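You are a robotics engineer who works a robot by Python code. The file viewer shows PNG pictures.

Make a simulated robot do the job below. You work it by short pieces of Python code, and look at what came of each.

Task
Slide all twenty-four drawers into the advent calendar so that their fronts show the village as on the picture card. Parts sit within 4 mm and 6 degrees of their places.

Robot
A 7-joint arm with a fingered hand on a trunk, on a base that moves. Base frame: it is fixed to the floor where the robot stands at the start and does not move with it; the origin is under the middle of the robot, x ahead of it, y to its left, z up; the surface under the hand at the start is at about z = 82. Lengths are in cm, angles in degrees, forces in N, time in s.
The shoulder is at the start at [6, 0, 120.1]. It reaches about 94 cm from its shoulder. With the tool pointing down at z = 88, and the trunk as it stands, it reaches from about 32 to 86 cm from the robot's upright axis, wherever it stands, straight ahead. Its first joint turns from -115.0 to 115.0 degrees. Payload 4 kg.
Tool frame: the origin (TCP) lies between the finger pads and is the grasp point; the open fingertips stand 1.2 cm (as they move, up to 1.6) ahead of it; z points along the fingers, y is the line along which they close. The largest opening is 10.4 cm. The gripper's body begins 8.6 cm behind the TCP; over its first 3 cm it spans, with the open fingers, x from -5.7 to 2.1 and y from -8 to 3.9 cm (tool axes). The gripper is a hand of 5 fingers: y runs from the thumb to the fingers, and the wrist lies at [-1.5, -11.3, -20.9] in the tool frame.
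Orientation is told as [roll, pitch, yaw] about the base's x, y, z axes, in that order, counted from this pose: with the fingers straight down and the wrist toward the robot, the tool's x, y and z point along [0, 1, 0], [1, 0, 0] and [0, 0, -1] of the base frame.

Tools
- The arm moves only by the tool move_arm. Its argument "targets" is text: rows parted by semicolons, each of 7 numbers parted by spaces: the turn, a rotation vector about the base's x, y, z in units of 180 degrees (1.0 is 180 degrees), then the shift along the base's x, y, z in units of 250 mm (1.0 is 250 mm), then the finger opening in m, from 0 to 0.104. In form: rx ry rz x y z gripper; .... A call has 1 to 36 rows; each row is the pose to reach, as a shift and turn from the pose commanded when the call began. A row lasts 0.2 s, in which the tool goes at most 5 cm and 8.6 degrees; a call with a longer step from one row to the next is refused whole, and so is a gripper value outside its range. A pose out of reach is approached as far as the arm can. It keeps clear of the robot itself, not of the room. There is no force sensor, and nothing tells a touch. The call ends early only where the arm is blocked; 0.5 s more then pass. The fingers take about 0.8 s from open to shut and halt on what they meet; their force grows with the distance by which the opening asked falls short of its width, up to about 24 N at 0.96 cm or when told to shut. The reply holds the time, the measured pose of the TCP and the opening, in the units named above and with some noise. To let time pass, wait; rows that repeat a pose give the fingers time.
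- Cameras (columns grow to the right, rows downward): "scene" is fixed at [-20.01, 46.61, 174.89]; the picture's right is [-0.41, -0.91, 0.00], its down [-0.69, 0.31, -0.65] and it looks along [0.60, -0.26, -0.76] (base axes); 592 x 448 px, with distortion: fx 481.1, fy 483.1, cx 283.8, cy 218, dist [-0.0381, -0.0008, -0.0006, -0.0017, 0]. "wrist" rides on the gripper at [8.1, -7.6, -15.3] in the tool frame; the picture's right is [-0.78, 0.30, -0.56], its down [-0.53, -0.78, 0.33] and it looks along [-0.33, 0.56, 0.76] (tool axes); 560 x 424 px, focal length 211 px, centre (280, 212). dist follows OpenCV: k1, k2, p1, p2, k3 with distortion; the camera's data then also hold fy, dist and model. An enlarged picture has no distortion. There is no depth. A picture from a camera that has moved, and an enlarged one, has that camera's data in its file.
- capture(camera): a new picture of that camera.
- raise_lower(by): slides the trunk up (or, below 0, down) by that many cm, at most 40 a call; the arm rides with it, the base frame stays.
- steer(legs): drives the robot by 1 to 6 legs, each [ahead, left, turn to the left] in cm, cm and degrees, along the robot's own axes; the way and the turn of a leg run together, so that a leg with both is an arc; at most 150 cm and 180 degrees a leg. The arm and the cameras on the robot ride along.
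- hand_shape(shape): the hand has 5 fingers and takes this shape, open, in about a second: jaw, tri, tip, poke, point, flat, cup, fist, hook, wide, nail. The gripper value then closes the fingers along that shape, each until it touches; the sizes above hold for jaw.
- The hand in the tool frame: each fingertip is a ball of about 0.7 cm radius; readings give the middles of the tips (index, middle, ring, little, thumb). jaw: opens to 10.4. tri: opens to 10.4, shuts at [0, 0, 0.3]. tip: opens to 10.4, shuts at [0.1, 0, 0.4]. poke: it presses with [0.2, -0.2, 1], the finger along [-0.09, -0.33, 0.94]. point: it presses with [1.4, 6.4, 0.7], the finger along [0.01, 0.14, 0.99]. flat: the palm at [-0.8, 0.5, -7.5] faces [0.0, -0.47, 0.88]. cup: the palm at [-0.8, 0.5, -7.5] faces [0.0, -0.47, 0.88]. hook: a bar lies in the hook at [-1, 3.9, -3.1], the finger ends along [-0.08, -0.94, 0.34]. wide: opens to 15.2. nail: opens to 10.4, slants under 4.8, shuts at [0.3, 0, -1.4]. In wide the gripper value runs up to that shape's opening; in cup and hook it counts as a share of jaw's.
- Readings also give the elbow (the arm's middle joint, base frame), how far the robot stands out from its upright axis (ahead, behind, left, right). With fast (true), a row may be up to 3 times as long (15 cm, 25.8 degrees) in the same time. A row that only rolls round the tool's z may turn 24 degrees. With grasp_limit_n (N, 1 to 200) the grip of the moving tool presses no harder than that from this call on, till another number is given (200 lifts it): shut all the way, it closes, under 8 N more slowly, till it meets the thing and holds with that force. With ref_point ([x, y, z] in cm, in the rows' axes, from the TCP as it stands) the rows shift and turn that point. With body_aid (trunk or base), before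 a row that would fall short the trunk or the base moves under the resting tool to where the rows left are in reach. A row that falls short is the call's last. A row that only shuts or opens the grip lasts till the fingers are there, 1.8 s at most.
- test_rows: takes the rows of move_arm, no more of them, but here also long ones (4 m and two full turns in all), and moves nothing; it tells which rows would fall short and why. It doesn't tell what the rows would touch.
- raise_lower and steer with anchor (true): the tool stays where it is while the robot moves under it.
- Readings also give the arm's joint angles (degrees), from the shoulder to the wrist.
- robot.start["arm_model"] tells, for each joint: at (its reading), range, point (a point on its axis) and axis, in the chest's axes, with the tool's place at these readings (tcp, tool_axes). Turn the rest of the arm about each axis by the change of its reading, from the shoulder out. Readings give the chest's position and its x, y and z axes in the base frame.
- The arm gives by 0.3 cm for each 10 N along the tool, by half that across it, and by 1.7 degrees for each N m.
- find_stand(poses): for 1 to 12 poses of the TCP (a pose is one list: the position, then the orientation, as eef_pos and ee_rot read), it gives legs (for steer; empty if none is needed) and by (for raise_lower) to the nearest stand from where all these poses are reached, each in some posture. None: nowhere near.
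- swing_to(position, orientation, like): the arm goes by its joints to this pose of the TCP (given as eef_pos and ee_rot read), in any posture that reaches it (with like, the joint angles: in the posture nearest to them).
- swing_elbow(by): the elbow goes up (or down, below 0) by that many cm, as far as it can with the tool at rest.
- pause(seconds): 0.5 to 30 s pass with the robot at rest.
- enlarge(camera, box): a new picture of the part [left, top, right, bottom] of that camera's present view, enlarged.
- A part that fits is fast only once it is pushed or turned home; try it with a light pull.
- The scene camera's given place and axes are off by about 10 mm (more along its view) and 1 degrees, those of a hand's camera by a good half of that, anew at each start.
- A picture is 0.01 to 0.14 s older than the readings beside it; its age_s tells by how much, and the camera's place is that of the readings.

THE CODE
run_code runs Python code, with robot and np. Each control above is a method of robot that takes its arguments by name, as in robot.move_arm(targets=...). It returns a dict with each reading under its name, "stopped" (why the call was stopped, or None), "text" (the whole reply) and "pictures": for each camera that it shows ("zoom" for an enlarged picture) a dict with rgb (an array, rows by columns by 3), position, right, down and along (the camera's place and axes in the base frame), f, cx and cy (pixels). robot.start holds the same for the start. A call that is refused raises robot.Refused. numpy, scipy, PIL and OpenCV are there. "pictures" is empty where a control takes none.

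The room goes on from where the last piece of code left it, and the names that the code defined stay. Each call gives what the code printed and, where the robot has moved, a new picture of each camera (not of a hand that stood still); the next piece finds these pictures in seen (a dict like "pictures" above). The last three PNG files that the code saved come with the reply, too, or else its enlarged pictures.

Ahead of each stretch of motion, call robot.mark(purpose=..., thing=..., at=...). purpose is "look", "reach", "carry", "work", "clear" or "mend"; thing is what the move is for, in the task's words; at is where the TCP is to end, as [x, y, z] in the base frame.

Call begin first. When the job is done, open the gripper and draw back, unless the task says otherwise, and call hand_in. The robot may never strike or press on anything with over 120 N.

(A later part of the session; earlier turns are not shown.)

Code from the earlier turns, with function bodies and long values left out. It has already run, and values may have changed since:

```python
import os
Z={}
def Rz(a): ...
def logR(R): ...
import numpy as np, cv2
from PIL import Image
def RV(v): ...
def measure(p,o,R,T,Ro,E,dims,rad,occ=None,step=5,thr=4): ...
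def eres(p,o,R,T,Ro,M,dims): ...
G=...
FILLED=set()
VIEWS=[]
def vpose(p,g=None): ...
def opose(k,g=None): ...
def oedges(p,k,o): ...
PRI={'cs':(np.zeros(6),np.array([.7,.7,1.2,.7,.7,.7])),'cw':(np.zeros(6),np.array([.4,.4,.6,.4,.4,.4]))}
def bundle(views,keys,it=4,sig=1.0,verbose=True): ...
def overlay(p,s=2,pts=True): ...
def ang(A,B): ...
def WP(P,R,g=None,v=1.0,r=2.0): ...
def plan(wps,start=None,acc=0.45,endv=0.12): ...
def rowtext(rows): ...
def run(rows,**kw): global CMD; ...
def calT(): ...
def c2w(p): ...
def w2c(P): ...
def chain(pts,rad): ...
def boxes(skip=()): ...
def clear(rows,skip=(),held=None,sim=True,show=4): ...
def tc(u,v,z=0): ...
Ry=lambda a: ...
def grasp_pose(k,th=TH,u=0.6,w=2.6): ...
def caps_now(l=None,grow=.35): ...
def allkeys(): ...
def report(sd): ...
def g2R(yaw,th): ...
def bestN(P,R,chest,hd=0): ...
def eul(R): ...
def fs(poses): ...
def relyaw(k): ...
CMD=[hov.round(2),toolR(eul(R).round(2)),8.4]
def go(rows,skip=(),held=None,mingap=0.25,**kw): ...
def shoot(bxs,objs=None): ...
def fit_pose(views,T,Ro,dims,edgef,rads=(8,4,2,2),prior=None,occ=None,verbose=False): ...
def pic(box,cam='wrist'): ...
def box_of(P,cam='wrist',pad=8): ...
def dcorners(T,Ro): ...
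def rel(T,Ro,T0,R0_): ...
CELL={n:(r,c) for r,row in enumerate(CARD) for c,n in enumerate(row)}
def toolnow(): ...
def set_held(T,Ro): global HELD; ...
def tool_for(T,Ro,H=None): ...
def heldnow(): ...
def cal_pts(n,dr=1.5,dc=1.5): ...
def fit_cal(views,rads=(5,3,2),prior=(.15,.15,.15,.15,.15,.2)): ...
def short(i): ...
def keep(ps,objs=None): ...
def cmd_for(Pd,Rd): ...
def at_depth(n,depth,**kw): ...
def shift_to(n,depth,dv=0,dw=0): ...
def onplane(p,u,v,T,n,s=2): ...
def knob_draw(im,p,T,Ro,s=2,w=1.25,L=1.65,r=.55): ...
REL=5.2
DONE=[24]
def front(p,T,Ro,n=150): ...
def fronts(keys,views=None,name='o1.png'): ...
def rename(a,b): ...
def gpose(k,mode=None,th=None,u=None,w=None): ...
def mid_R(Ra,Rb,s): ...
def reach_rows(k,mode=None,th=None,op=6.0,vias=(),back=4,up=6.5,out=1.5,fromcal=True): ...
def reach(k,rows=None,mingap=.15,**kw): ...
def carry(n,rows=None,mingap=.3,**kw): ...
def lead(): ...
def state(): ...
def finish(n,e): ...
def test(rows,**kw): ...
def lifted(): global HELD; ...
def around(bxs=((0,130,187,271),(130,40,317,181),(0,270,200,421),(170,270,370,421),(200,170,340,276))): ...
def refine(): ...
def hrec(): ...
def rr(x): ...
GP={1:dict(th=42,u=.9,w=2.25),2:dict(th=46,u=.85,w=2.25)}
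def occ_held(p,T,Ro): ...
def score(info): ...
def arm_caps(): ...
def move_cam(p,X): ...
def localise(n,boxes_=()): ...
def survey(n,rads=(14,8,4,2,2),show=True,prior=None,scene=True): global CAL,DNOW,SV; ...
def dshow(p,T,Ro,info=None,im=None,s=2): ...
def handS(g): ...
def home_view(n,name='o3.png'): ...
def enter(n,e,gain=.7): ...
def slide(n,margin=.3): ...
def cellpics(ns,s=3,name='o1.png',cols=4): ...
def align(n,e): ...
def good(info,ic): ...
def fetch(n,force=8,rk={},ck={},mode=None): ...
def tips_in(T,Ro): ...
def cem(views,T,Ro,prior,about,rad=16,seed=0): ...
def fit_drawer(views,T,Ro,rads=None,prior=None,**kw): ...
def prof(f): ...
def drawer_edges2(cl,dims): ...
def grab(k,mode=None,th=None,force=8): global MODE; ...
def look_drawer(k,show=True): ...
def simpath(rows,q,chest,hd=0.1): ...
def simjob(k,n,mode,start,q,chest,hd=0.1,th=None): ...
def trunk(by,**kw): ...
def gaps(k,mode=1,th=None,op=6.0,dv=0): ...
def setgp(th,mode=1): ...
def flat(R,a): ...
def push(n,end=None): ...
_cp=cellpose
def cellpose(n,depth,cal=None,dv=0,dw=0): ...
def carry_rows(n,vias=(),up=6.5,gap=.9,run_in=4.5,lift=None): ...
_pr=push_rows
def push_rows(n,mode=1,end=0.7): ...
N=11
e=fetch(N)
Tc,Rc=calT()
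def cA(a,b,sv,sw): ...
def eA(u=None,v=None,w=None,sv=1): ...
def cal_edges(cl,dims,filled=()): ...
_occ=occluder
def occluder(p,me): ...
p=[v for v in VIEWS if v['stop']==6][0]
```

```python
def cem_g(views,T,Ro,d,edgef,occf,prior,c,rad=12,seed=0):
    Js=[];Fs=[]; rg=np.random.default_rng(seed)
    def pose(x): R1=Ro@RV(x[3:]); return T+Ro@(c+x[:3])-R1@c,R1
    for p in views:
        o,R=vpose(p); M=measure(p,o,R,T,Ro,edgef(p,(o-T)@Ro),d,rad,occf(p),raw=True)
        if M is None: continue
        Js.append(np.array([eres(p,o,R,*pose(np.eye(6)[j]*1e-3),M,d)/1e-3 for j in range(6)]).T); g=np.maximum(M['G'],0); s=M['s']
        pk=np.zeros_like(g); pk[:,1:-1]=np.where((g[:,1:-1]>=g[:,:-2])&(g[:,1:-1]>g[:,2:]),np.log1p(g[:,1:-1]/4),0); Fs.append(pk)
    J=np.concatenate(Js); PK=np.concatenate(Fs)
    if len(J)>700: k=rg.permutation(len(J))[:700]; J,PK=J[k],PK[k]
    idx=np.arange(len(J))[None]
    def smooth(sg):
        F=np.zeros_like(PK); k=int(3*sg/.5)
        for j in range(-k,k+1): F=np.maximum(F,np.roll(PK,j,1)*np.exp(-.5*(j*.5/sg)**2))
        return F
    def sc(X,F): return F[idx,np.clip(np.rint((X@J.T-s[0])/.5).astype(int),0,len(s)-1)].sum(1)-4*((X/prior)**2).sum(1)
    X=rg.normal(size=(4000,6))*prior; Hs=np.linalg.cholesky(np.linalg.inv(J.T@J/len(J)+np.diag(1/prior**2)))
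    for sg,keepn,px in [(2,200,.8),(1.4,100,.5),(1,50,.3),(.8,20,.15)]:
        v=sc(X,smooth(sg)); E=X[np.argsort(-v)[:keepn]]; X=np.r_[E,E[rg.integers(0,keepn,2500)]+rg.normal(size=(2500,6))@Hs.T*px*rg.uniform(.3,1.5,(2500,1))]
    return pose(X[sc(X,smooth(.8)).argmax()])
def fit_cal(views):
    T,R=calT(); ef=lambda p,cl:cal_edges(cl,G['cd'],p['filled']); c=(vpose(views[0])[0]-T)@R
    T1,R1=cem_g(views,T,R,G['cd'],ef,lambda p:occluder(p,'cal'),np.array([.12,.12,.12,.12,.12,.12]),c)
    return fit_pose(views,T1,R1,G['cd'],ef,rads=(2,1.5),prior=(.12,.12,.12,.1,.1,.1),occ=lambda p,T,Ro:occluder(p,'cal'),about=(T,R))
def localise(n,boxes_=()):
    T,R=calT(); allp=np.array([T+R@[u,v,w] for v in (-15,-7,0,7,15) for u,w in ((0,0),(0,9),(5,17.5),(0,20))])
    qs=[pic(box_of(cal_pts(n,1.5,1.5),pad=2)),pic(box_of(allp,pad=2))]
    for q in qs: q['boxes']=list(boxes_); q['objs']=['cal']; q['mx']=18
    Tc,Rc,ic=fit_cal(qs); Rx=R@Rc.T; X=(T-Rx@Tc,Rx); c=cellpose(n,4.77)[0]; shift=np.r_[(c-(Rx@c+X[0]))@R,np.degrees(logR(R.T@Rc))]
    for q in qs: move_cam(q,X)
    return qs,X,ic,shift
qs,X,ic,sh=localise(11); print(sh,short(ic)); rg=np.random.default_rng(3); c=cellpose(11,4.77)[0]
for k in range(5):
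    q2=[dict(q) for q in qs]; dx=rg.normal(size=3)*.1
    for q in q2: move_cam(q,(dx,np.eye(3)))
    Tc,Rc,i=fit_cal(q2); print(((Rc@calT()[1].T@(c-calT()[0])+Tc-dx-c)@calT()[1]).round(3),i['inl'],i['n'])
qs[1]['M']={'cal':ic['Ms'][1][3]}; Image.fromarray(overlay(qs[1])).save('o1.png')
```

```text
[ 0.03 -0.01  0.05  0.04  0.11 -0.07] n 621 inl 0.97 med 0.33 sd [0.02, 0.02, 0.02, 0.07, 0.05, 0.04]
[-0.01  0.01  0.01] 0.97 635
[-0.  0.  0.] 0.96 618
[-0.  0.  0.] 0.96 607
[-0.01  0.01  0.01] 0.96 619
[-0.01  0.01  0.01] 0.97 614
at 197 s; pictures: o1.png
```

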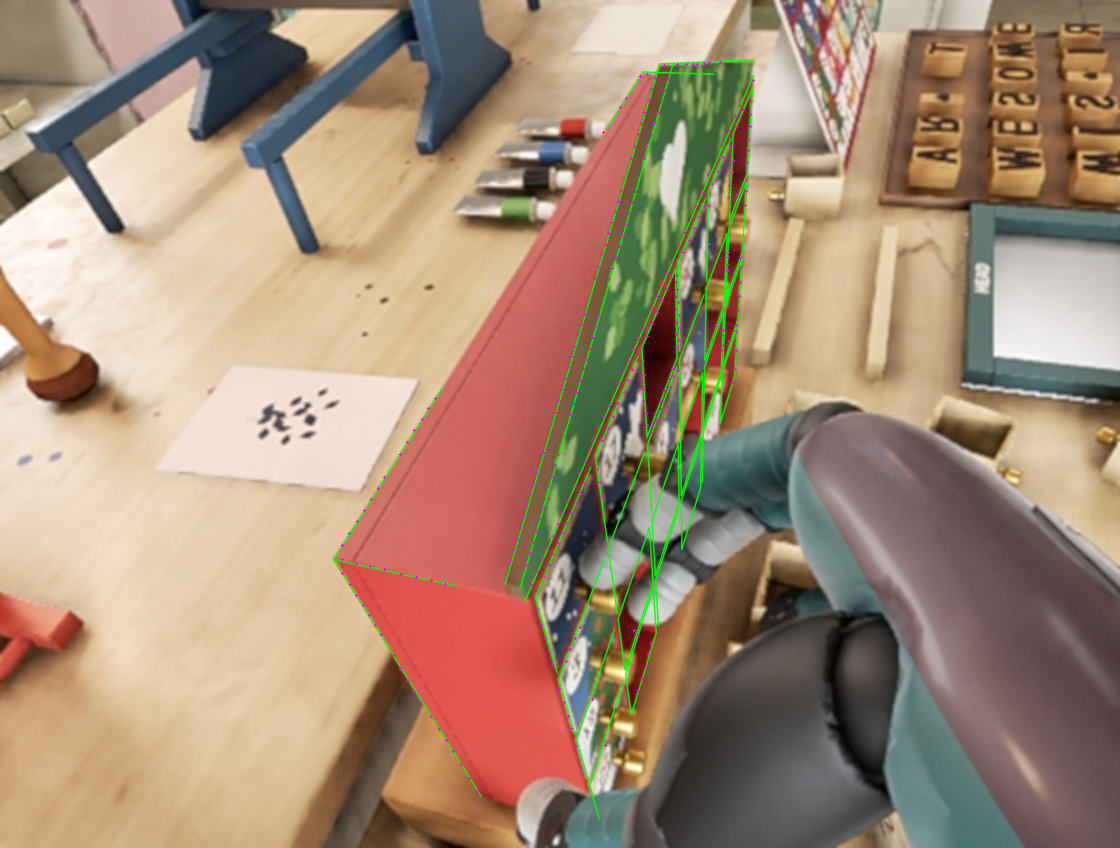

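```python
def nudge(n_from,n_to,extra=0):
    Rc=calT()[1]; dP=cellpose(n_to,4.77)[0]-cellpose(n_from,4.77)[0]; U=Rc[:,0]; P=CMD[0]; R=CMD[1]
    rows=plan([WP(P-2.1*U,R,REL,v=.45,r=.8),WP(P+dP-2.1*U,R,REL,v=.5,r=.8),WP(P+dP+extra*U,R,REL,v=.16)],endv=.05)
    robot.mark(purpose='work',thing='drawer %s'%n_to,at=rows[-1][0].round(1).tolist()); go(rows,mingap=-.4); home_view(n_to); state()
nudge(11,17,extra=.03)
```

```text
6 rows; gaps [('knob01', -0.3, 5, [-1, 3, 0]), ('cal', -0.3, 5, [1, 3, 0]), ('knob00', 0.2, 0, [1, 3, 0]), ('gable', 0.5, 5, [1, 4, -1])] margin 49 err 0.0 [-39, 51, 9, 73, 108, -61, -13]
home: cal [0.18 0.1  0.05] 0.96 tips [[-0.9, -0.14, 2.32], [-2.27, -0.21, 1.24], [-1.71, 6.49, 1.71]]
t 199.3 err [-0.24 -0.03  0.14] [ 0.04  0.08 -0.55] g 5.22 q [-45, 50, -1, 75, 115, -57, -14]
at 199 s; pictures: scene, wrist, o3.png
```

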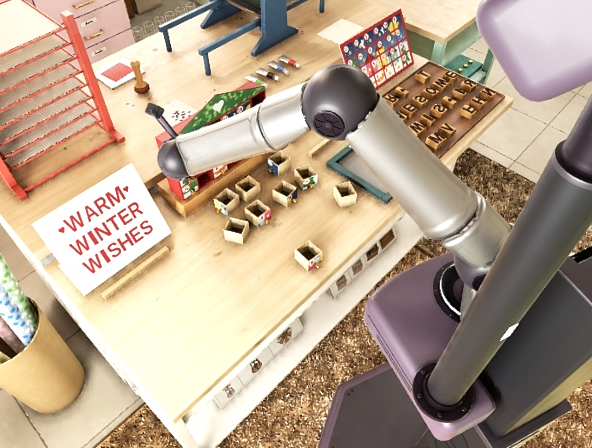

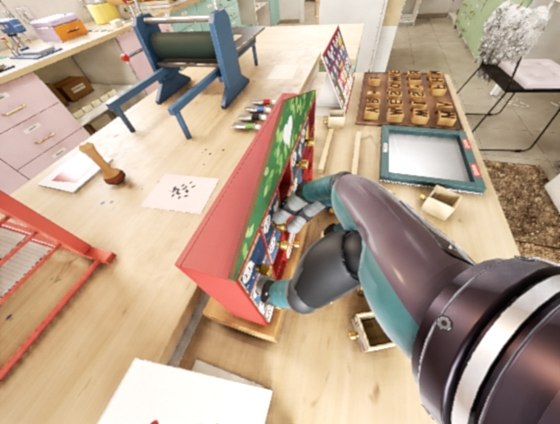

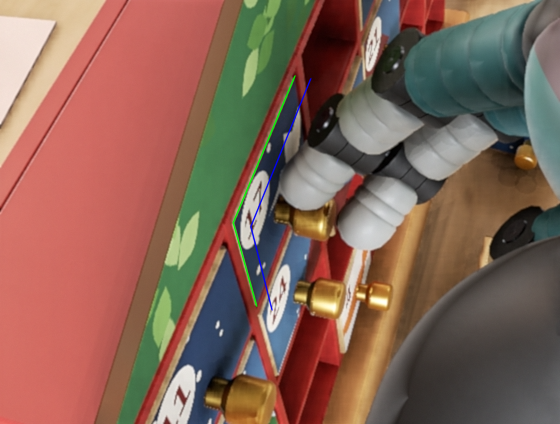

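```python
N=5; e=fetch(N); finish(N,e)
```

```text
12 rows; gaps [('knob01', 0.4, 0, [1, 3, 0]), ('table', 0.6, 11, [-1, 4, 0]), (5, 0.8, 10, [0, -4, 0]), ('knob00', 1.1, 0, [0, -3, 0])] margin 19 err 0.0 [-56, 56, 4, 128, 88, -57, 61]
t 202.4 err [-0.18  0.05  0.12] [0.21 0.08 0.15] g 5.82 q [-65, 56, -4, 129, 92, -50, 63]
drawer 5 against model [ 0.06 -0.02  0.09 -0.05  0.33 -0.05] 201 0.87
grasp offset [ 0.17 -0.03  0.  ]
closed 3.89 [-0.04  0.06  0.03  0.03  0.14 -0.22] 180 0.85 tips [[1.9, -2.8, 2.52], [0.58, -2.79, 1.39], [1.08, 2.69, 2.02]]
11 rows; gaps [('cal', 0.9, 10, [1, 0, 4]), ('knob12', 1.1, 10, [4, 0, 2]), ('table', 1.5, 0, [1, -2, 4]), ('knob11', 2.5, 10, [4, -2, 2])] margin 21 err 0.0 [-38, 53, -2, 88, 98, -45, 6]
cell [-1.14 -0.01 -0.12 -0.27 -0.72  0.18] | slip [ 0.01  0.   -0.02 -0.06 -0.44  0.17] n [157] 0.92 | cal [0.14 0.12 0.08] 0.11 0.94
t 207.9 err [-0.05  0.06  0.01] [-0.21 -0.06 -0.06] g 3.87 q [-43, 52, -9, 90, 101, -42, 7]
cell [-0.32  0.02  0.11 -0.12 -0.62  0.17] | slip [-0.01  0.01  0.01  0.12  0.04 -0.05] n [151] 0.97 | cal [0.21 0.   0.07] 0.16 0.94
cell [-0.19  0.06  0.06 -0.16 -0.7   0.2 ] | slip [ 0.   -0.   -0.   -0.03 -0.03  0.02] n [148] 0.98 | cal [0.1  0.07 0.05] 0.09 0.92
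cell [ 0.59  0.06  0.03 -0.04 -0.58  0.17] | slip [-0.01  0.02  0.03  0.11  0.12  0.01] n [109] 0.98 | cal [0.18 0.1  0.14] 0.14 0.93
cell [ 1.88 -0.02 -0.01 -0.05 -0.65  0.25] | slip [ 0.   -0.01 -0.01 -0.03 -0.05  0.06] n [80] 0.98 | cal [0.12 0.05 0.01] 0.13 0.91
9 rows; gaps [('cal', -0.3, 8, [1, 3, 0]), ('knob13', 0.1, 0, [1, 4, -2]), ('knob12', 0.1, 8, [1, 4, -2]), ('knob11', 1.0, 0, [0, -4, -2])] margin 60 err 0.0 [-37, 57, 4, 78, 101, -51, -1]
home: cal [0.17 0.08 0.09] 0.92 tips [[-1.06, -0.16, 2.45], [-2.42, -0.13, 1.26], [-1.76, 6.51, 1.89]]
t 213.6 err [-0.35  0.08  0.15] [-0.21  0.04 -0.26] g 5.22 q [-43, 56, -5, 80, 106, -46, 0]
at 214 s; pictures: scene, wrist, o2.png, o1.png, o3.png
```

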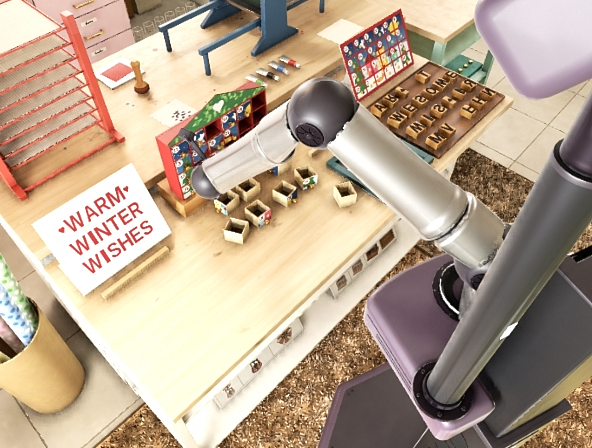

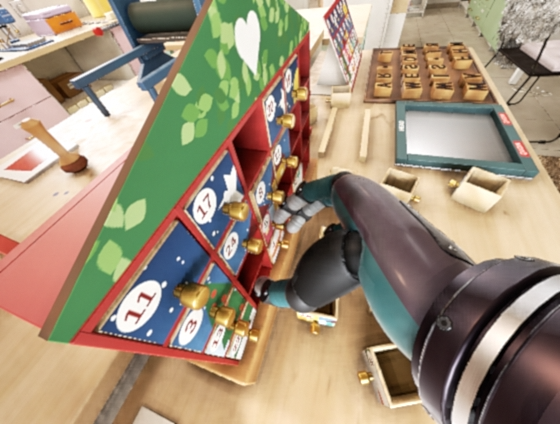

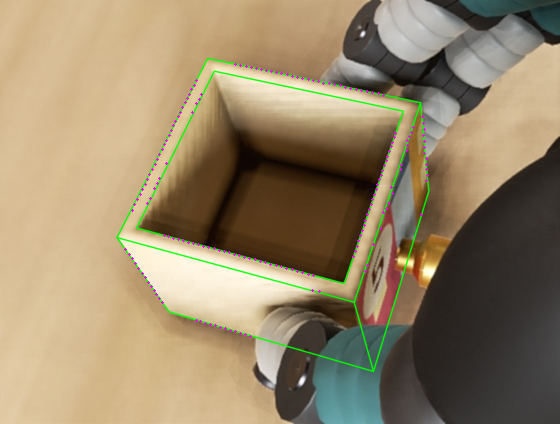

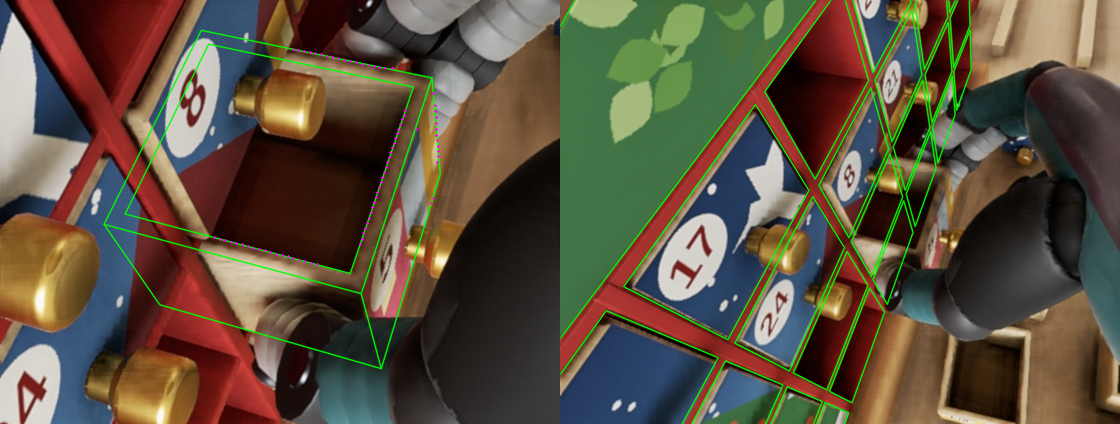

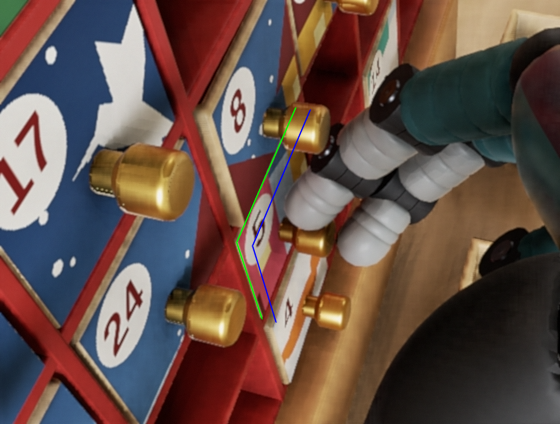

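```python
nudge(5,8,extra=.1)
def scene_cal():
    vs=[]
    for x0,y0 in [(150,130),(195,85),(185,125)]:
        q=pic([x0,y0,x0+99,y0+75],'scene'); q['caps']=arm_caps(); q['objs']=['cal']; q['mx']=14; vs.append(q)
    T,R=calT(); Tc,Rc,i=fit_pose(vs,T,R,G['cd'],lambda p,cl:cal_edges(cl,G['cd'],p['filled']),rads=(5,3,2),prior=(.5,.5,.005,.01,.01,2),occ=lambda p,T,Ro:occluder(p,'cal'))
    print('calendar shift seen by the scene camera',rel(Tc,Rc,T,R),short(i)); return Tc,Rc
scene_cal()
for k in (10,9,15): print(k,[(op,dv,gaps(k,op=op,dv=dv)) for op,dv in ((5.6,0),(5.6,-.25),(5.6,.25))])
```

```text
6 rows; gaps [('knob12', -0.5, 5, [-1, 3, 0]), ('cal', -0.4, 5, [1, 3, 0]), ('knob22', 0.1, 0, [1, 3, 0]), ('knob11', 0.4, 5, [0, -3, 0])] margin 59 err 0.0 [-37, 52, 3, 78, 104, -51, -6]
Traceback (most recent call last):
  File "code83", line 2, in <module>
    nudge(5,8,extra=.1)
    ~~~~~^^^^^^^^^^^^^^
  File "code81", line 5, in nudge
    robot.mark(purpose='work',thing='drawer %s'%n_to,at=rows[-1][0].round(1).tolist()); go(rows,mingap=-.4); home_view(n_to); state()
                                                                                        ~~^^^^^^^^^^^^^^^^^
  File "code21", line 4, in go
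    assert o[0][1][0]>mingap,'gap too small'
           ^^^^^^^^^^^^^^^^^
AssertionError: gap too small
at 214 s; pictures: none, as the robot has not moved
```

```python
def scene_cal():
    vs=[]
    for x0,y0 in [(150,130),(195,85),(185,125)]:
        q=pic([x0,y0,x0+99,y0+75],'scene'); q['caps']=arm_caps(); q['objs']=['cal']; q['mx']=14; vs.append(q)
    T,R=calT(); Tc,Rc,i=fit_pose(vs,T,R,G['cd'],lambda p,cl:cal_edges(cl,G['cd'],p['filled']),rads=(5,3,2),prior=(.5,.5,.005,.01,.01,2),occ=lambda p,T,Ro:occluder(p,'cal'))
    print('calendar shift seen by the scene camera',rel(Tc,Rc,T,R),short(i)); return Tc,Rc
scene_cal()
for k in (10,9,15): print(k,[(op,dv,gaps(k,op=op,dv=dv)) for op,dv in ((5.6,0),(5.6,-.25),(5.6,.25))])
```

```text
calendar shift seen by the scene camera [ 0.13  0.01 -0.    0.   -0.   -0.05] n 589 inl 0.98 med 0.23 sd [0.01, 0.01, 0.0, 0.01, 0.01, 0.03]
10 [(5.6, 0, [(9, 0.1, [0, -4, -3]), ('U3', 0.9, [-3, 2, -6])]), (5.6, -0.25, [(9, 0.3, [0, -4, -3]), ('U3', 0.7, [-3, 2, -6])]), (5.6, 0.25, [(9, -0.1, [0, -4, -3])])]
9 [(5.6, 0, [(10, -0.0, [1, 4, -2]), ('k10', 0.9, [-1, 5, -2])]), (5.6, -0.25, [(10, -0.2, [1, 4, -2]), ('k10', 0.7, [-1, 5, -2])]), (5.6, 0.25, [(10, 0.2, [1, 4, -2])])]
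15 [(5.6, 0, [(2, -0.0, [0, -4, -1])]), (5.6, -0.25, [(2, 0.2, [0, -4, -1])]), (5.6, 0.25, [(2, -0.2, [0, -4, 0])])]
at 214 s; pictures: 646_zoom.png, 647_zoom.png, 648_zoom.png
```

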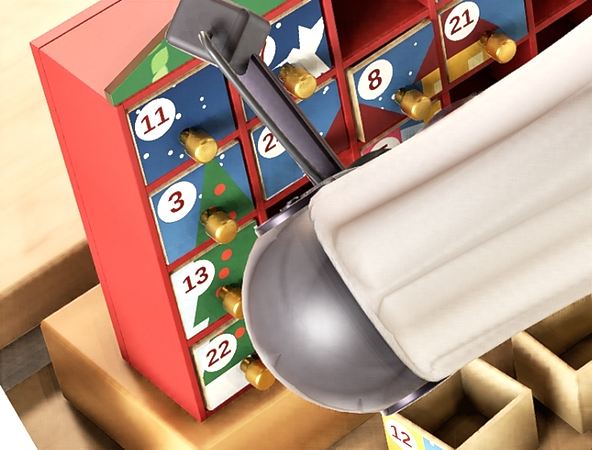

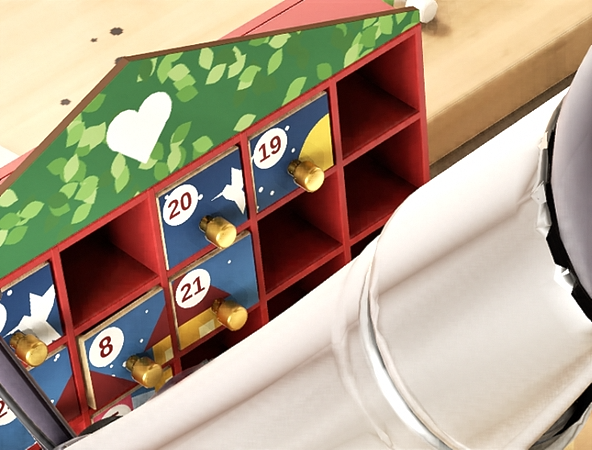

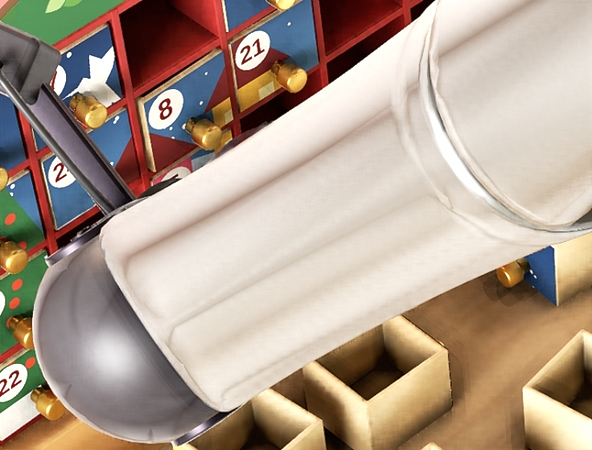

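```python
def update_cal():
    Tc,Rc=scene_cal(); G['cal'][:2]=Tc[:2]; G['cal'][3]=np.degrees(np.arctan2(Rc[1,0],Rc[0,0]))
T_TAB=(G['cal'].copy())
def c2w(p): return np.array([T_TAB[0],T_TAB[1],G['zt'][0]])+Rz(T_TAB[3])@np.asarray(p,float)
def w2c(P): return (np.asarray(P,float)-[T_TAB[0],T_TAB[1],G['zt'][0]])@Rz(T_TAB[3])
update_cal()
def push(n,end=None):
    rows=push_rows(n,MODE,end or (.62 if MODE==2 else .77)); robot.mark(purpose='work',thing='drawer %s'%n,at=rows[-1][0].round(1).tolist()); go(rows,mingap=-.4)
    home_view(n); FILLED.add(CELL[n]); DONE.append(n); state()
nudge(5,8,extra=0)
```

```text
calendar shift seen by the scene camera [ 0.13  0.01 -0.    0.   -0.   -0.05] n 589 inl 0.98 med 0.22 sd [0.01, 0.01, 0.0, 0.01, 0.01, 0.03]
6 rows; gaps [('knob12', -0.2, 5, [-1, 3, 0]), ('cal', -0.2, 5, [1, 3, 0]), ('knob22', 0.2, 0, [1, 3, 0]), ('knob11', 0.4, 5, [0, -3, 0])] margin 59 err 0.0 [-37, 52, 3, 79, 104, -51, -6]
home: cal [0.05 0.03 0.07] 0.92 tips [[-1.0, -0.12, 2.44], [-2.36, -0.1, 1.25], [-1.68, 6.54, 1.89]]
t 215.2 err [-0.24 -0.07  0.1 ] [-0.21 -0.06 -0.46] g 5.24 q [-42, 52, -5, 81, 109, -48, -6]
at 215 s; pictures: scene, wrist, o3.png
```

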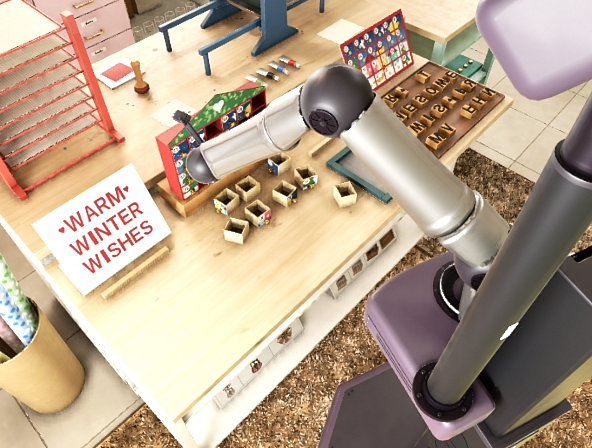

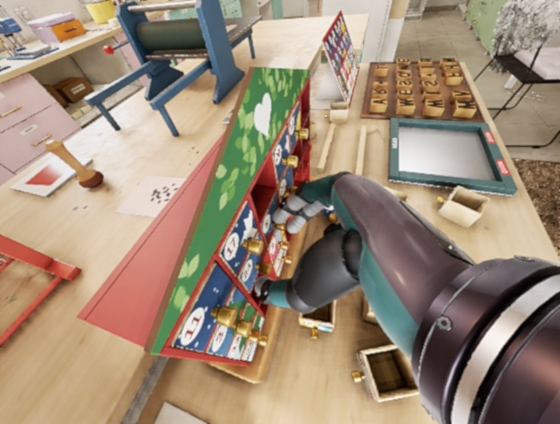

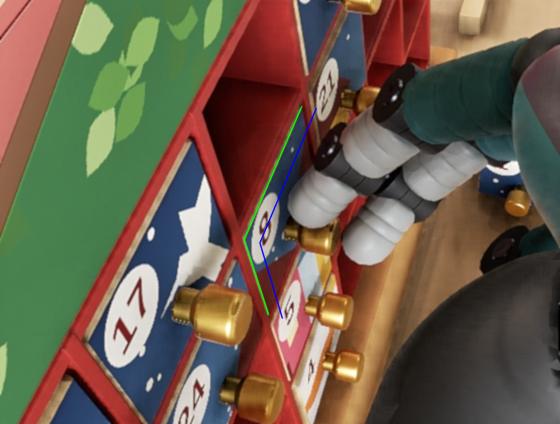

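```python
def reach_rows(k,mode=None,th=None,op=6.0,vias=(),back=4,up=6.5,out=1.5,fromcal=True,dv=0):
    P,R,Ro=gpose(k,mode,th); P=P+Ro@[0,dv,0]; U=calT()[1][:,0]; w=[]
    if fromcal:
        z=max(CMD[0][2]+.5,G['zt'][0]+9.5); w.append(WP(np.r_[(CMD[0]-back*U)[:2],z],CMD[1],CMD[2],r=2))
    w+=list(vias)+[WP(P+Ro@[-out,0,up],R,op,r=2.5),WP(P,R,op,v=.4)]
    return plan(w)
setgp(35); print(gaps(10,op=5.7,dv=-.12))
N=10; e=fetch(N,rk=dict(op=5.7,dv=-.12,up=7.5),ck=dict(up=7.5))
```

```text
[(9, 0.4, [0, -4, -2])]
11 rows; gaps [(9, 0.4, 10, [0, -4, -2]), ('knob12', 0.5, 0, [1, 3, 0]), (10, 0.5, 9, [0, -4, 0]), ('table', 0.7, 10, [-1, 4, 0])] margin 48 err 0.0 [-25, 58, -5, 99, 96, -43, 17]
t 217.9 err [0.02 0.07 0.01] [-0.13  0.25  0.1 ] g 5.58 q [-33, 59, -14, 100, 101, -37, 18]
drawer 10 against model [-0.13 -0.01  0.02 -0.11  0.06 -0.26] 147 0.86
grasp offset [0.14 0.01 0.01]
closed 4.01 [ 0.01  0.02  0.03  0.63 -0.07  1.47] 143 0.85 tips [[1.8, -2.72, 2.45], [0.29, -2.72, 1.54], [1.09, 2.66, 1.94]]
8 rows; gaps [('plinth', 0.6, 7, [2, 2, 4]), ('cal', 0.9, 7, [2, -2, 4]), ('table', 1.4, 0, [2, 2, 4]), (9, 1.5, 0, [0, -3, -2])] margin 51 err 0.0 [-24, 57, -5, 86, 96, -35, -5]
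cell [-0.96  0.06  0.05  0.08  2.   -0.59] | slip [-0.04  0.08  0.12  0.26  1.95 -0.4 ] n [153] 0.98 | cal [0.04 0.11 0.12] 0.07 0.89
t 221.5 err [-0.02  0.08  0.26] [-0.22  0.04 -0.12] g 3.96 q [-29, 56, -12, 88, 100, -31, -4]
at 222 s; pictures: scene, wrist, o2.png, o1.png
```

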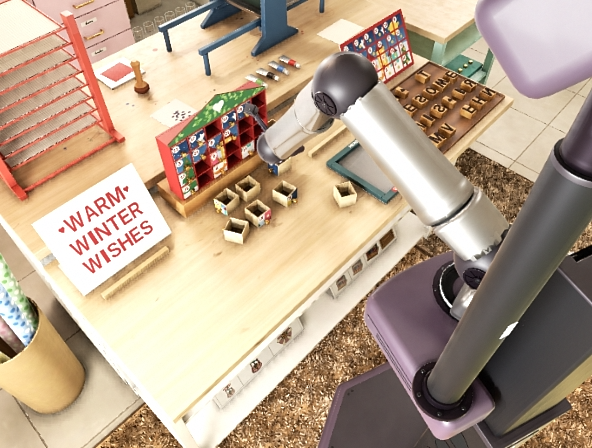

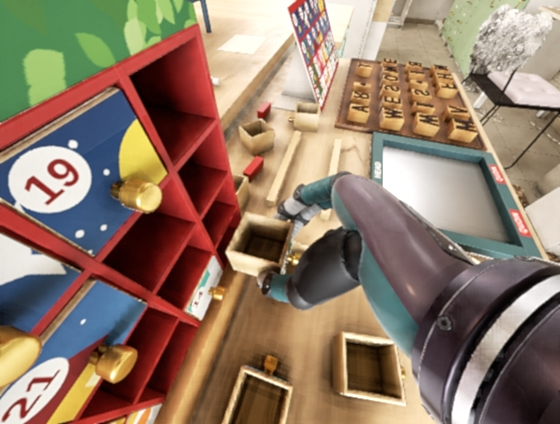

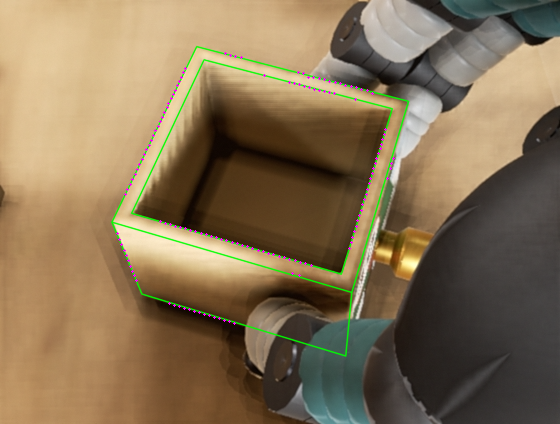

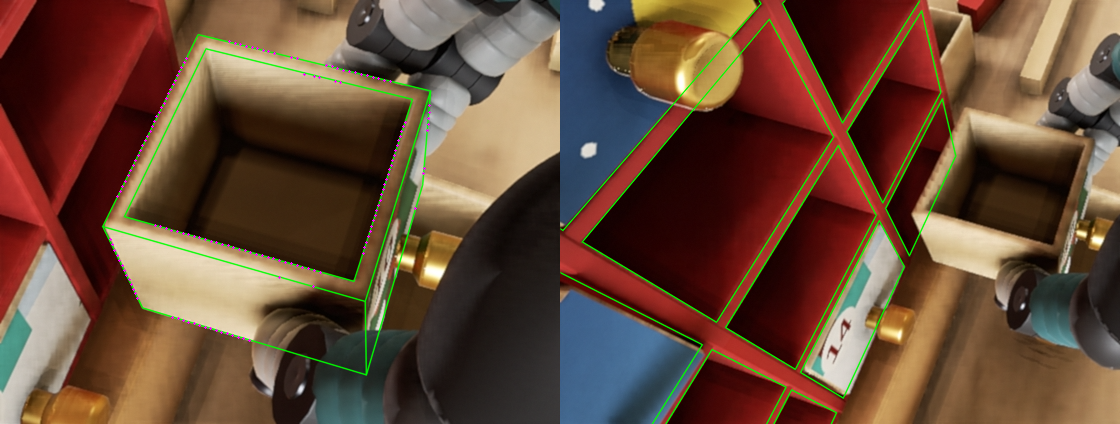

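```python
o=clear([tool_for(*cellpose(N,2.0))+(4.0,)],sim=False,show=5)[0]; assert o[0][1][0]>0.2
finish(N,e)
```

```text
1 rows; gaps [('cal', 0.3, 0, [1, 3, 0]), ('knob34', 1.0, 0, [0, -3, 0]), ('plinth', 1.4, 0, [-1, 3, 0]), ('gable', 2.3, 0, [8, -8, -16]), ('gable2', 2.3, 0, [8, -8, -16])] margin 999 err 0 None
cell [ 0.47  0.07 -0.09  0.16  1.91 -0.66] | slip [ 0.    0.02  0.02  0.13 -0.03 -0.02] n [118] 0.95 | cal [-0.04 -0.01  0.01] 0.02 0.9
cell [ 1.91 -0.04 -0.17  0.18  1.92 -0.42] | slip [-0.   -0.01 -0.02 -0.06  0.03  0.17] n [88] 0.91 | cal [-0.03  0.07  0.17] 0.06 0.85
9 rows; gaps [('cal', -0.2, 8, [1, 3, 0]), ('knob34', 0.4, 8, [0, -3, 0]), ('plinth', 1.0, 8, [-1, 3, 0]), ('gable', 1.5, 0, [8, -8, -16])] margin 60 err 0.0 [-28, 61, -7, 81, 93, -36, 5]
home: cal [-0.16  0.01  0.04] 0.9 tips [[-0.92, -0.03, 2.54], [-2.2, -0.14, 1.28], [-1.52, 6.61, 1.9]]
t 226.8 err [-0.34 -0.1   0.14] [ 0.05  0.48 -0.25] g 5.25 q [-33, 60, -13, 83, 96, -32, 7]
at 227 s; pictures: scene, wrist, o1.png, o3.png
```

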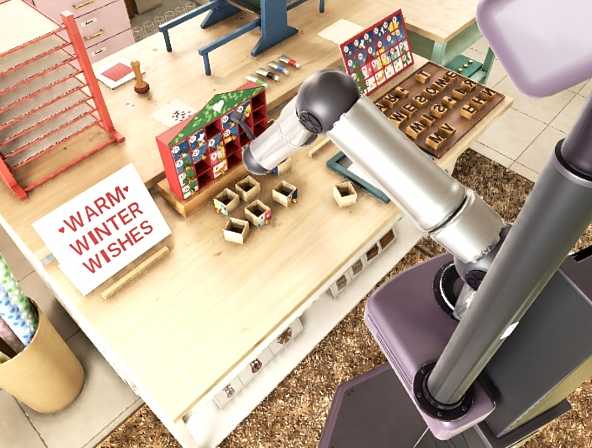

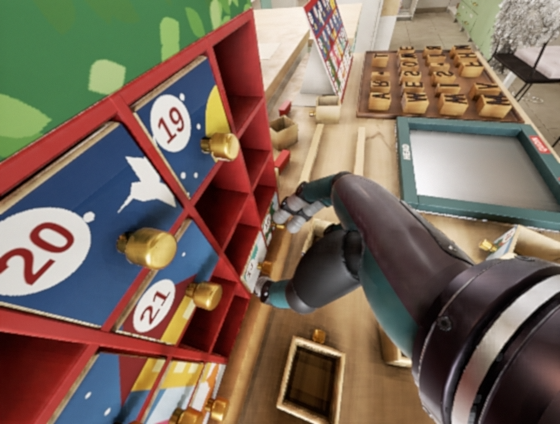

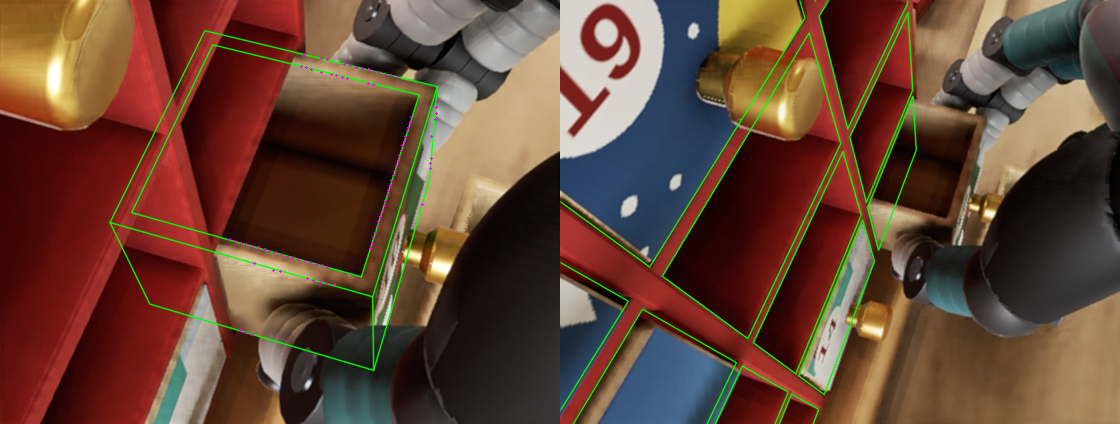

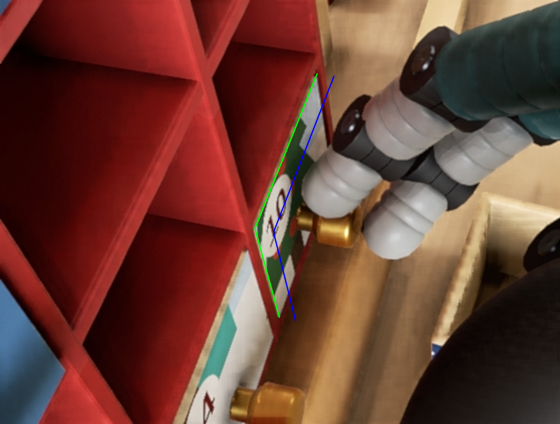

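```python
pu=pic(box_of(dcorners(*opose('U3')[:2]),pad=6)); a,ar=front(pu,*opose('U3')[:2],n=300)
Image.fromarray(np.hstack([pu['rgb'],np.vstack([a,np.zeros((424-a.shape[0],300,3),np.uint8)])])).save('u3.png')
update_cal(); setgp(42); N=9; print(gaps(9)); e=fetch(N); os.utime('u3.png')
```

```text
calendar shift seen by the scene camera [ 0.01  0.   -0.    0.   -0.01  0.01] n 1210 inl 0.97 med 0.23 sd [0.01, 0.01, 0.0, 0.01, 0.01, 0.02]
[]
8 rows; gaps [('table', 0.6, 7, [-1, 4, 0]), (9, 0.8, 6, [0, -4, 0]), ('knob35', 0.9, 0, [1, 3, 0]), ('knob34', 1.2, 0, [0, -3, 0])] margin 34 err 0.0 [-37, 58, -13, 112, 50, -39, 56]
t 228.9 err [-0.13  0.1  -0.02] [-0.14  0.28 -0.16] g 5.9 q [-36, 58, -12, 114, 50, -40, 56]
drawer 9 against model [-0.02  0.08 -0.04  0.03  0.18 -0.12] 222 0.86
grasp offset [ 0.12 -0.07 -0.01]
closed 4.09 [-0.03  0.09  0.05  0.57 -0.21 -1.05] 202 0.87 tips [[1.71, -2.75, 2.48], [0.42, -2.82, 1.41], [0.97, 2.67, 1.93]]
9 rows; gaps [('cal', 0.9, 8, [4, -2, 2]), ('gable2', 0.9, 8, [4, -2, 2]), ('table', 1.5, 0, [-2, 2, 1]), ('knob04', 2.3, 8, [2, -2, 4])] margin 37 err 0.0 [-32, 42, -17, 92, 105, -27, -12]
cell [-1.08  0.14 -0.11 -0.37  0.17  0.35] | slip [-0.03 -0.02  0.01 -0.22  0.04  0.42] n [173] 0.95 | cal [-0.09  0.02  0.1 ] 0.04 0.96
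t 233.3 err [-0.04  0.03  0.03] [-0.24  0.25 -0.1 ] g 4.09 q [-33, 41, -19, 94, 104, -27, -10]
at 233 s; pictures: scene, wrist, o2.png, o1.png, u3.png
```

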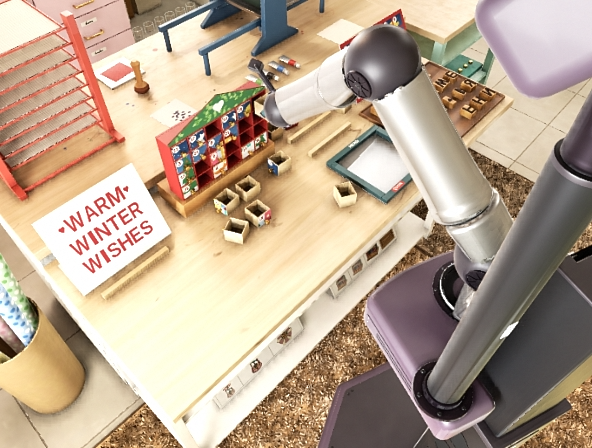

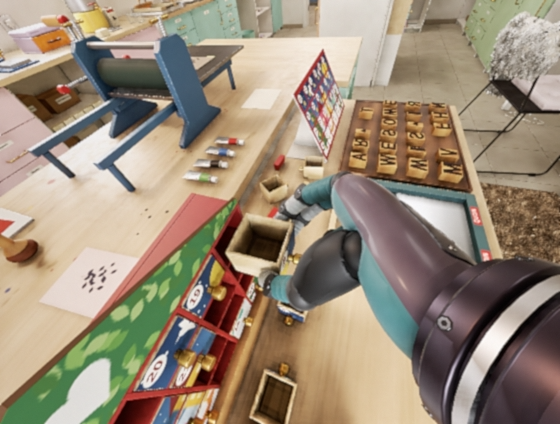

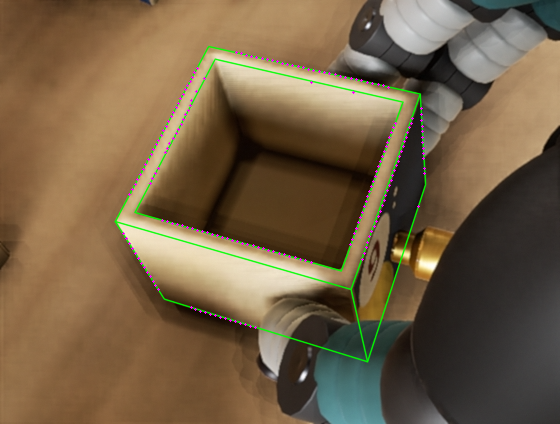

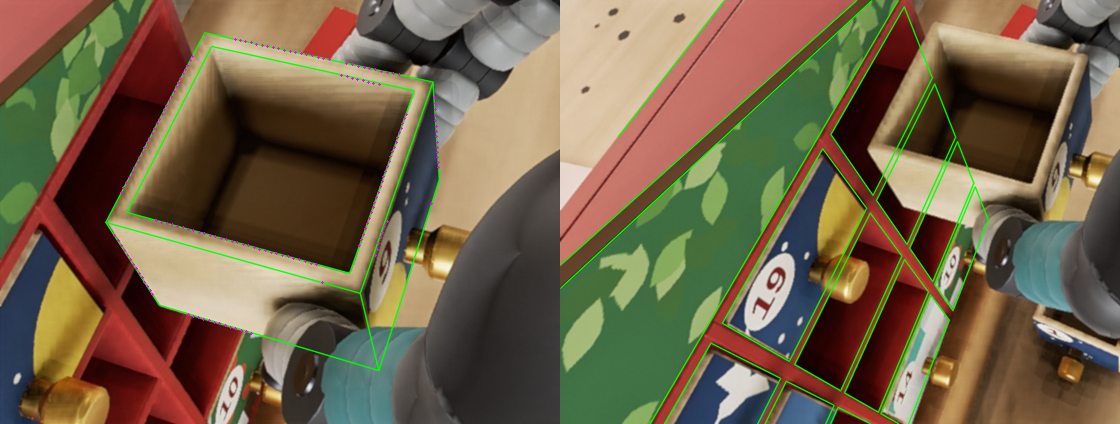

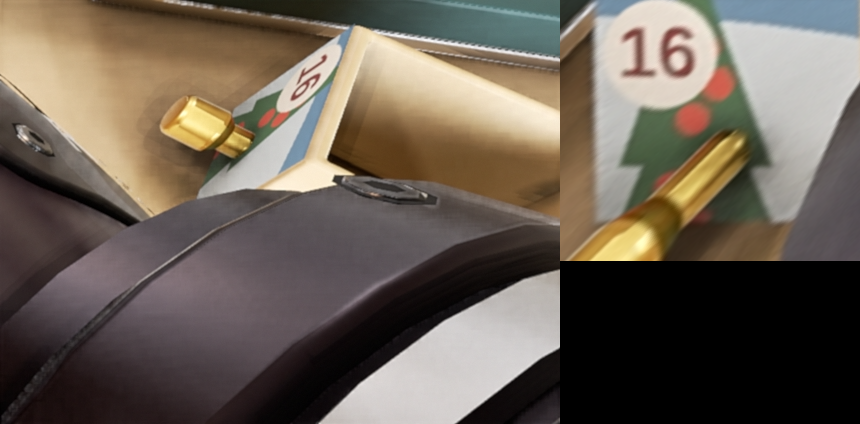

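```python
rename('U3',16); finish(N,e); print([(op,dv,th,gaps(15,th=th,op=op,dv=dv)) for op,dv,th in ((5.7,-.2,42),(5.7,-.3,36))])
```

```text
cell [-0.14 -0.06  0.07 -0.3   0.14  0.4 ] | slip [-0.    0.   -0.    0.03  0.03  0.01] n [173] 0.94 | cal [0.05 0.02 0.22] 0.04 0.97
cell [ 0.1  -0.03  0.19 -0.28 -4.32 -0.05] | slip [-0.03  0.05 -0.16 -0.02 -4.55 -0.26] n [128] 0.91 | cal [ 0.1  -0.04  0.05] 0.04 0.97
Traceback (most recent call last):
  File "code89", line 2, in <module>
    rename('U3',16); finish(N,e); print([(op,dv,th,gaps(15,th=th,op=op,dv=dv)) for op,dv,th in ((5.7,-.2,42),(5.7,-.3,36))])
                     ~~~~~~^^^^^
  File "code51", line 8, in enter
    assert e[0]>.27 and np.abs(e[3:]).max()<3 and np.abs(e[1:3]).max()<.2,'did not enter'
           ^^^^^^^^^^^^^^^^^^^^^^^^^^^^^^^^^^^^^^^^^^^^^^^^^^^^^^^^^^^^^^
AssertionError: did not enter
at 235 s; pictures: scene, wrist, o1.png
```

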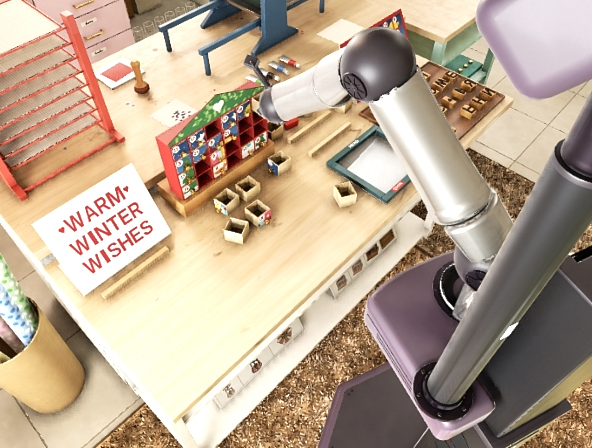

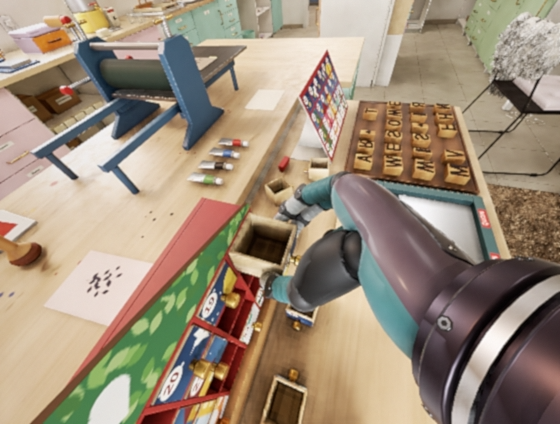

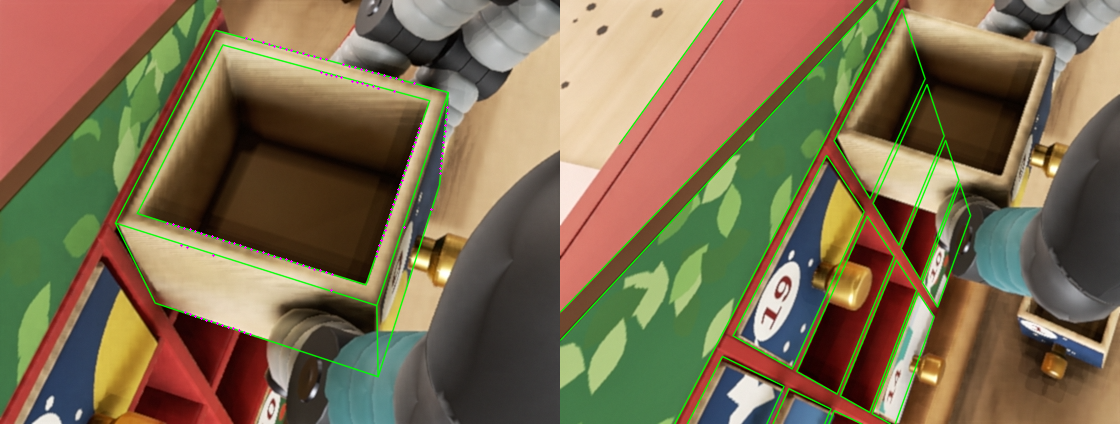

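```python
def cellpose(n,depth,cal=None,dv=0,dw=0): return _cp(n,depth,cal,dv,dw+(.03 if MODE==1 and depth<4 else 0))
def align(n,e):
    for it in range(4):
        rot=np.abs(e[3:]); okrot=rot[0]<.7 and rot[1]<2 and rot[2]<2; lat=max(abs(e[1]),abs(e[2]))
        if okrot and lat<(.08 if e[0]<-.3 else .06)+.01*it: return e
        if okrot and e[0]<-.28:
            dep=-.5 if e[0]<-.8 else -.16; rows=[(shift_to(n,dep,dv=e[1]*.12,dw=e[2]*.12),CMD[1],0)]
            if np.linalg.norm(rows[0][0]-CMD[0])>.45: rows=[((rows[0][0]+CMD[0])/2,CMD[1],0)]+rows
        else:
            d0=min(e[0],-.72); f=(lambda d:(shift_to(n,d),CMD[1])) if okrot else (lambda d:at_depth(n,d)); Pa,Ra=f(d0); Pb,Rb=f(d0+.42 if d0<-.75 else -.35)
            rows=([((Pa+CMD[0])/2,mid_R(CMD[1],Ra,.5),0)] if ang(Ra,CMD[1])>2.5 else [])+[(Pa,Ra,0),(Pb,Rb,0)]
        run(rows); e,info,ic=survey(n); assert good(info,ic)
    raise RuntimeError('not lined up')
def enter(n,e,gain=.9):
    dv,dw=e[1]*(1-gain),e[2]*(1-gain)
    rows=[(shift_to(n,d,dv,dw),CMD[1],0) for d in ([-.3] if e[0]<-.55 else [])+([-.08] if e[0]<-.25 else [])+[.15,.45]]
    run(rows); e,info,ic=survey(n); assert good(info,ic)
    assert e[0]>.22 and np.abs(e[3:]).max()<3 and np.abs(e[1:3]).max()<.2,'did not enter'
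    return e
robot.mark(purpose='mend',thing='drawer 9',at=tool_for(*cellpose(N,1.8))[0].round(1).tolist())
Pa,Ra=at_depth(N,-1.0); Pb,Rb=at_depth(N,-.55)
run([(CMD[0]-.5*calT()[1][:,0],CMD[1],0),(Pa,Ra,0),(Pb,Rb,0)]); e,info,ic=survey(N); state()
e=align(N,e); e=enter(N,e); e=slide(N); push(N)
```

```text
cell [-0.27  0.06 -0.07  0.02  1.46 -0.18] | slip [ 0.04 -0.    0.05  0.02  1.52 -0.47] n [168] 0.93 | cal [ 0.1  -0.02  0.25] 0.12 0.93
t 236.3 err [-0.06  0.14  0.03] [-0.09  0.13  0.1 ] g 4.1 q [-29, 41, -14, 89, 114, -31, -25]
cell [-0.43 -0.06  0.   -0.02  1.47 -0.2 ] | slip [ 0.   -0.   -0.01 -0.03  0.01 -0.02] n [173] 0.93 | cal [0.04 0.09 0.14] 0.07 0.95
cell [ 0.51 -0.01 -0.02  0.22  3.59 -0.75] | slip [-0.03  0.06  0.12  0.22  2.12 -0.58] n [126] 0.89 | cal [0.15 0.08 0.1 ] 0.04 0.93
Traceback (most recent call last):
  File "code90", line 24, in <module>
    e=align(N,e); e=enter(N,e); e=slide(N); push(N)
                    ~~~~~^^^^^
  File "code90", line 19, in enter
    assert e[0]>.22 and np.abs(e[3:]).max()<3 and np.abs(e[1:3]).max()<.2,'did not enter'
           ^^^^^^^^^^^^^^^^^^^^^^^^^^^^^^^^^^^^^^^^^^^^^^^^^^^^^^^^^^^^^^
AssertionError: did not enter
at 238 s; pictures: scene, wrist, o1.png
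```

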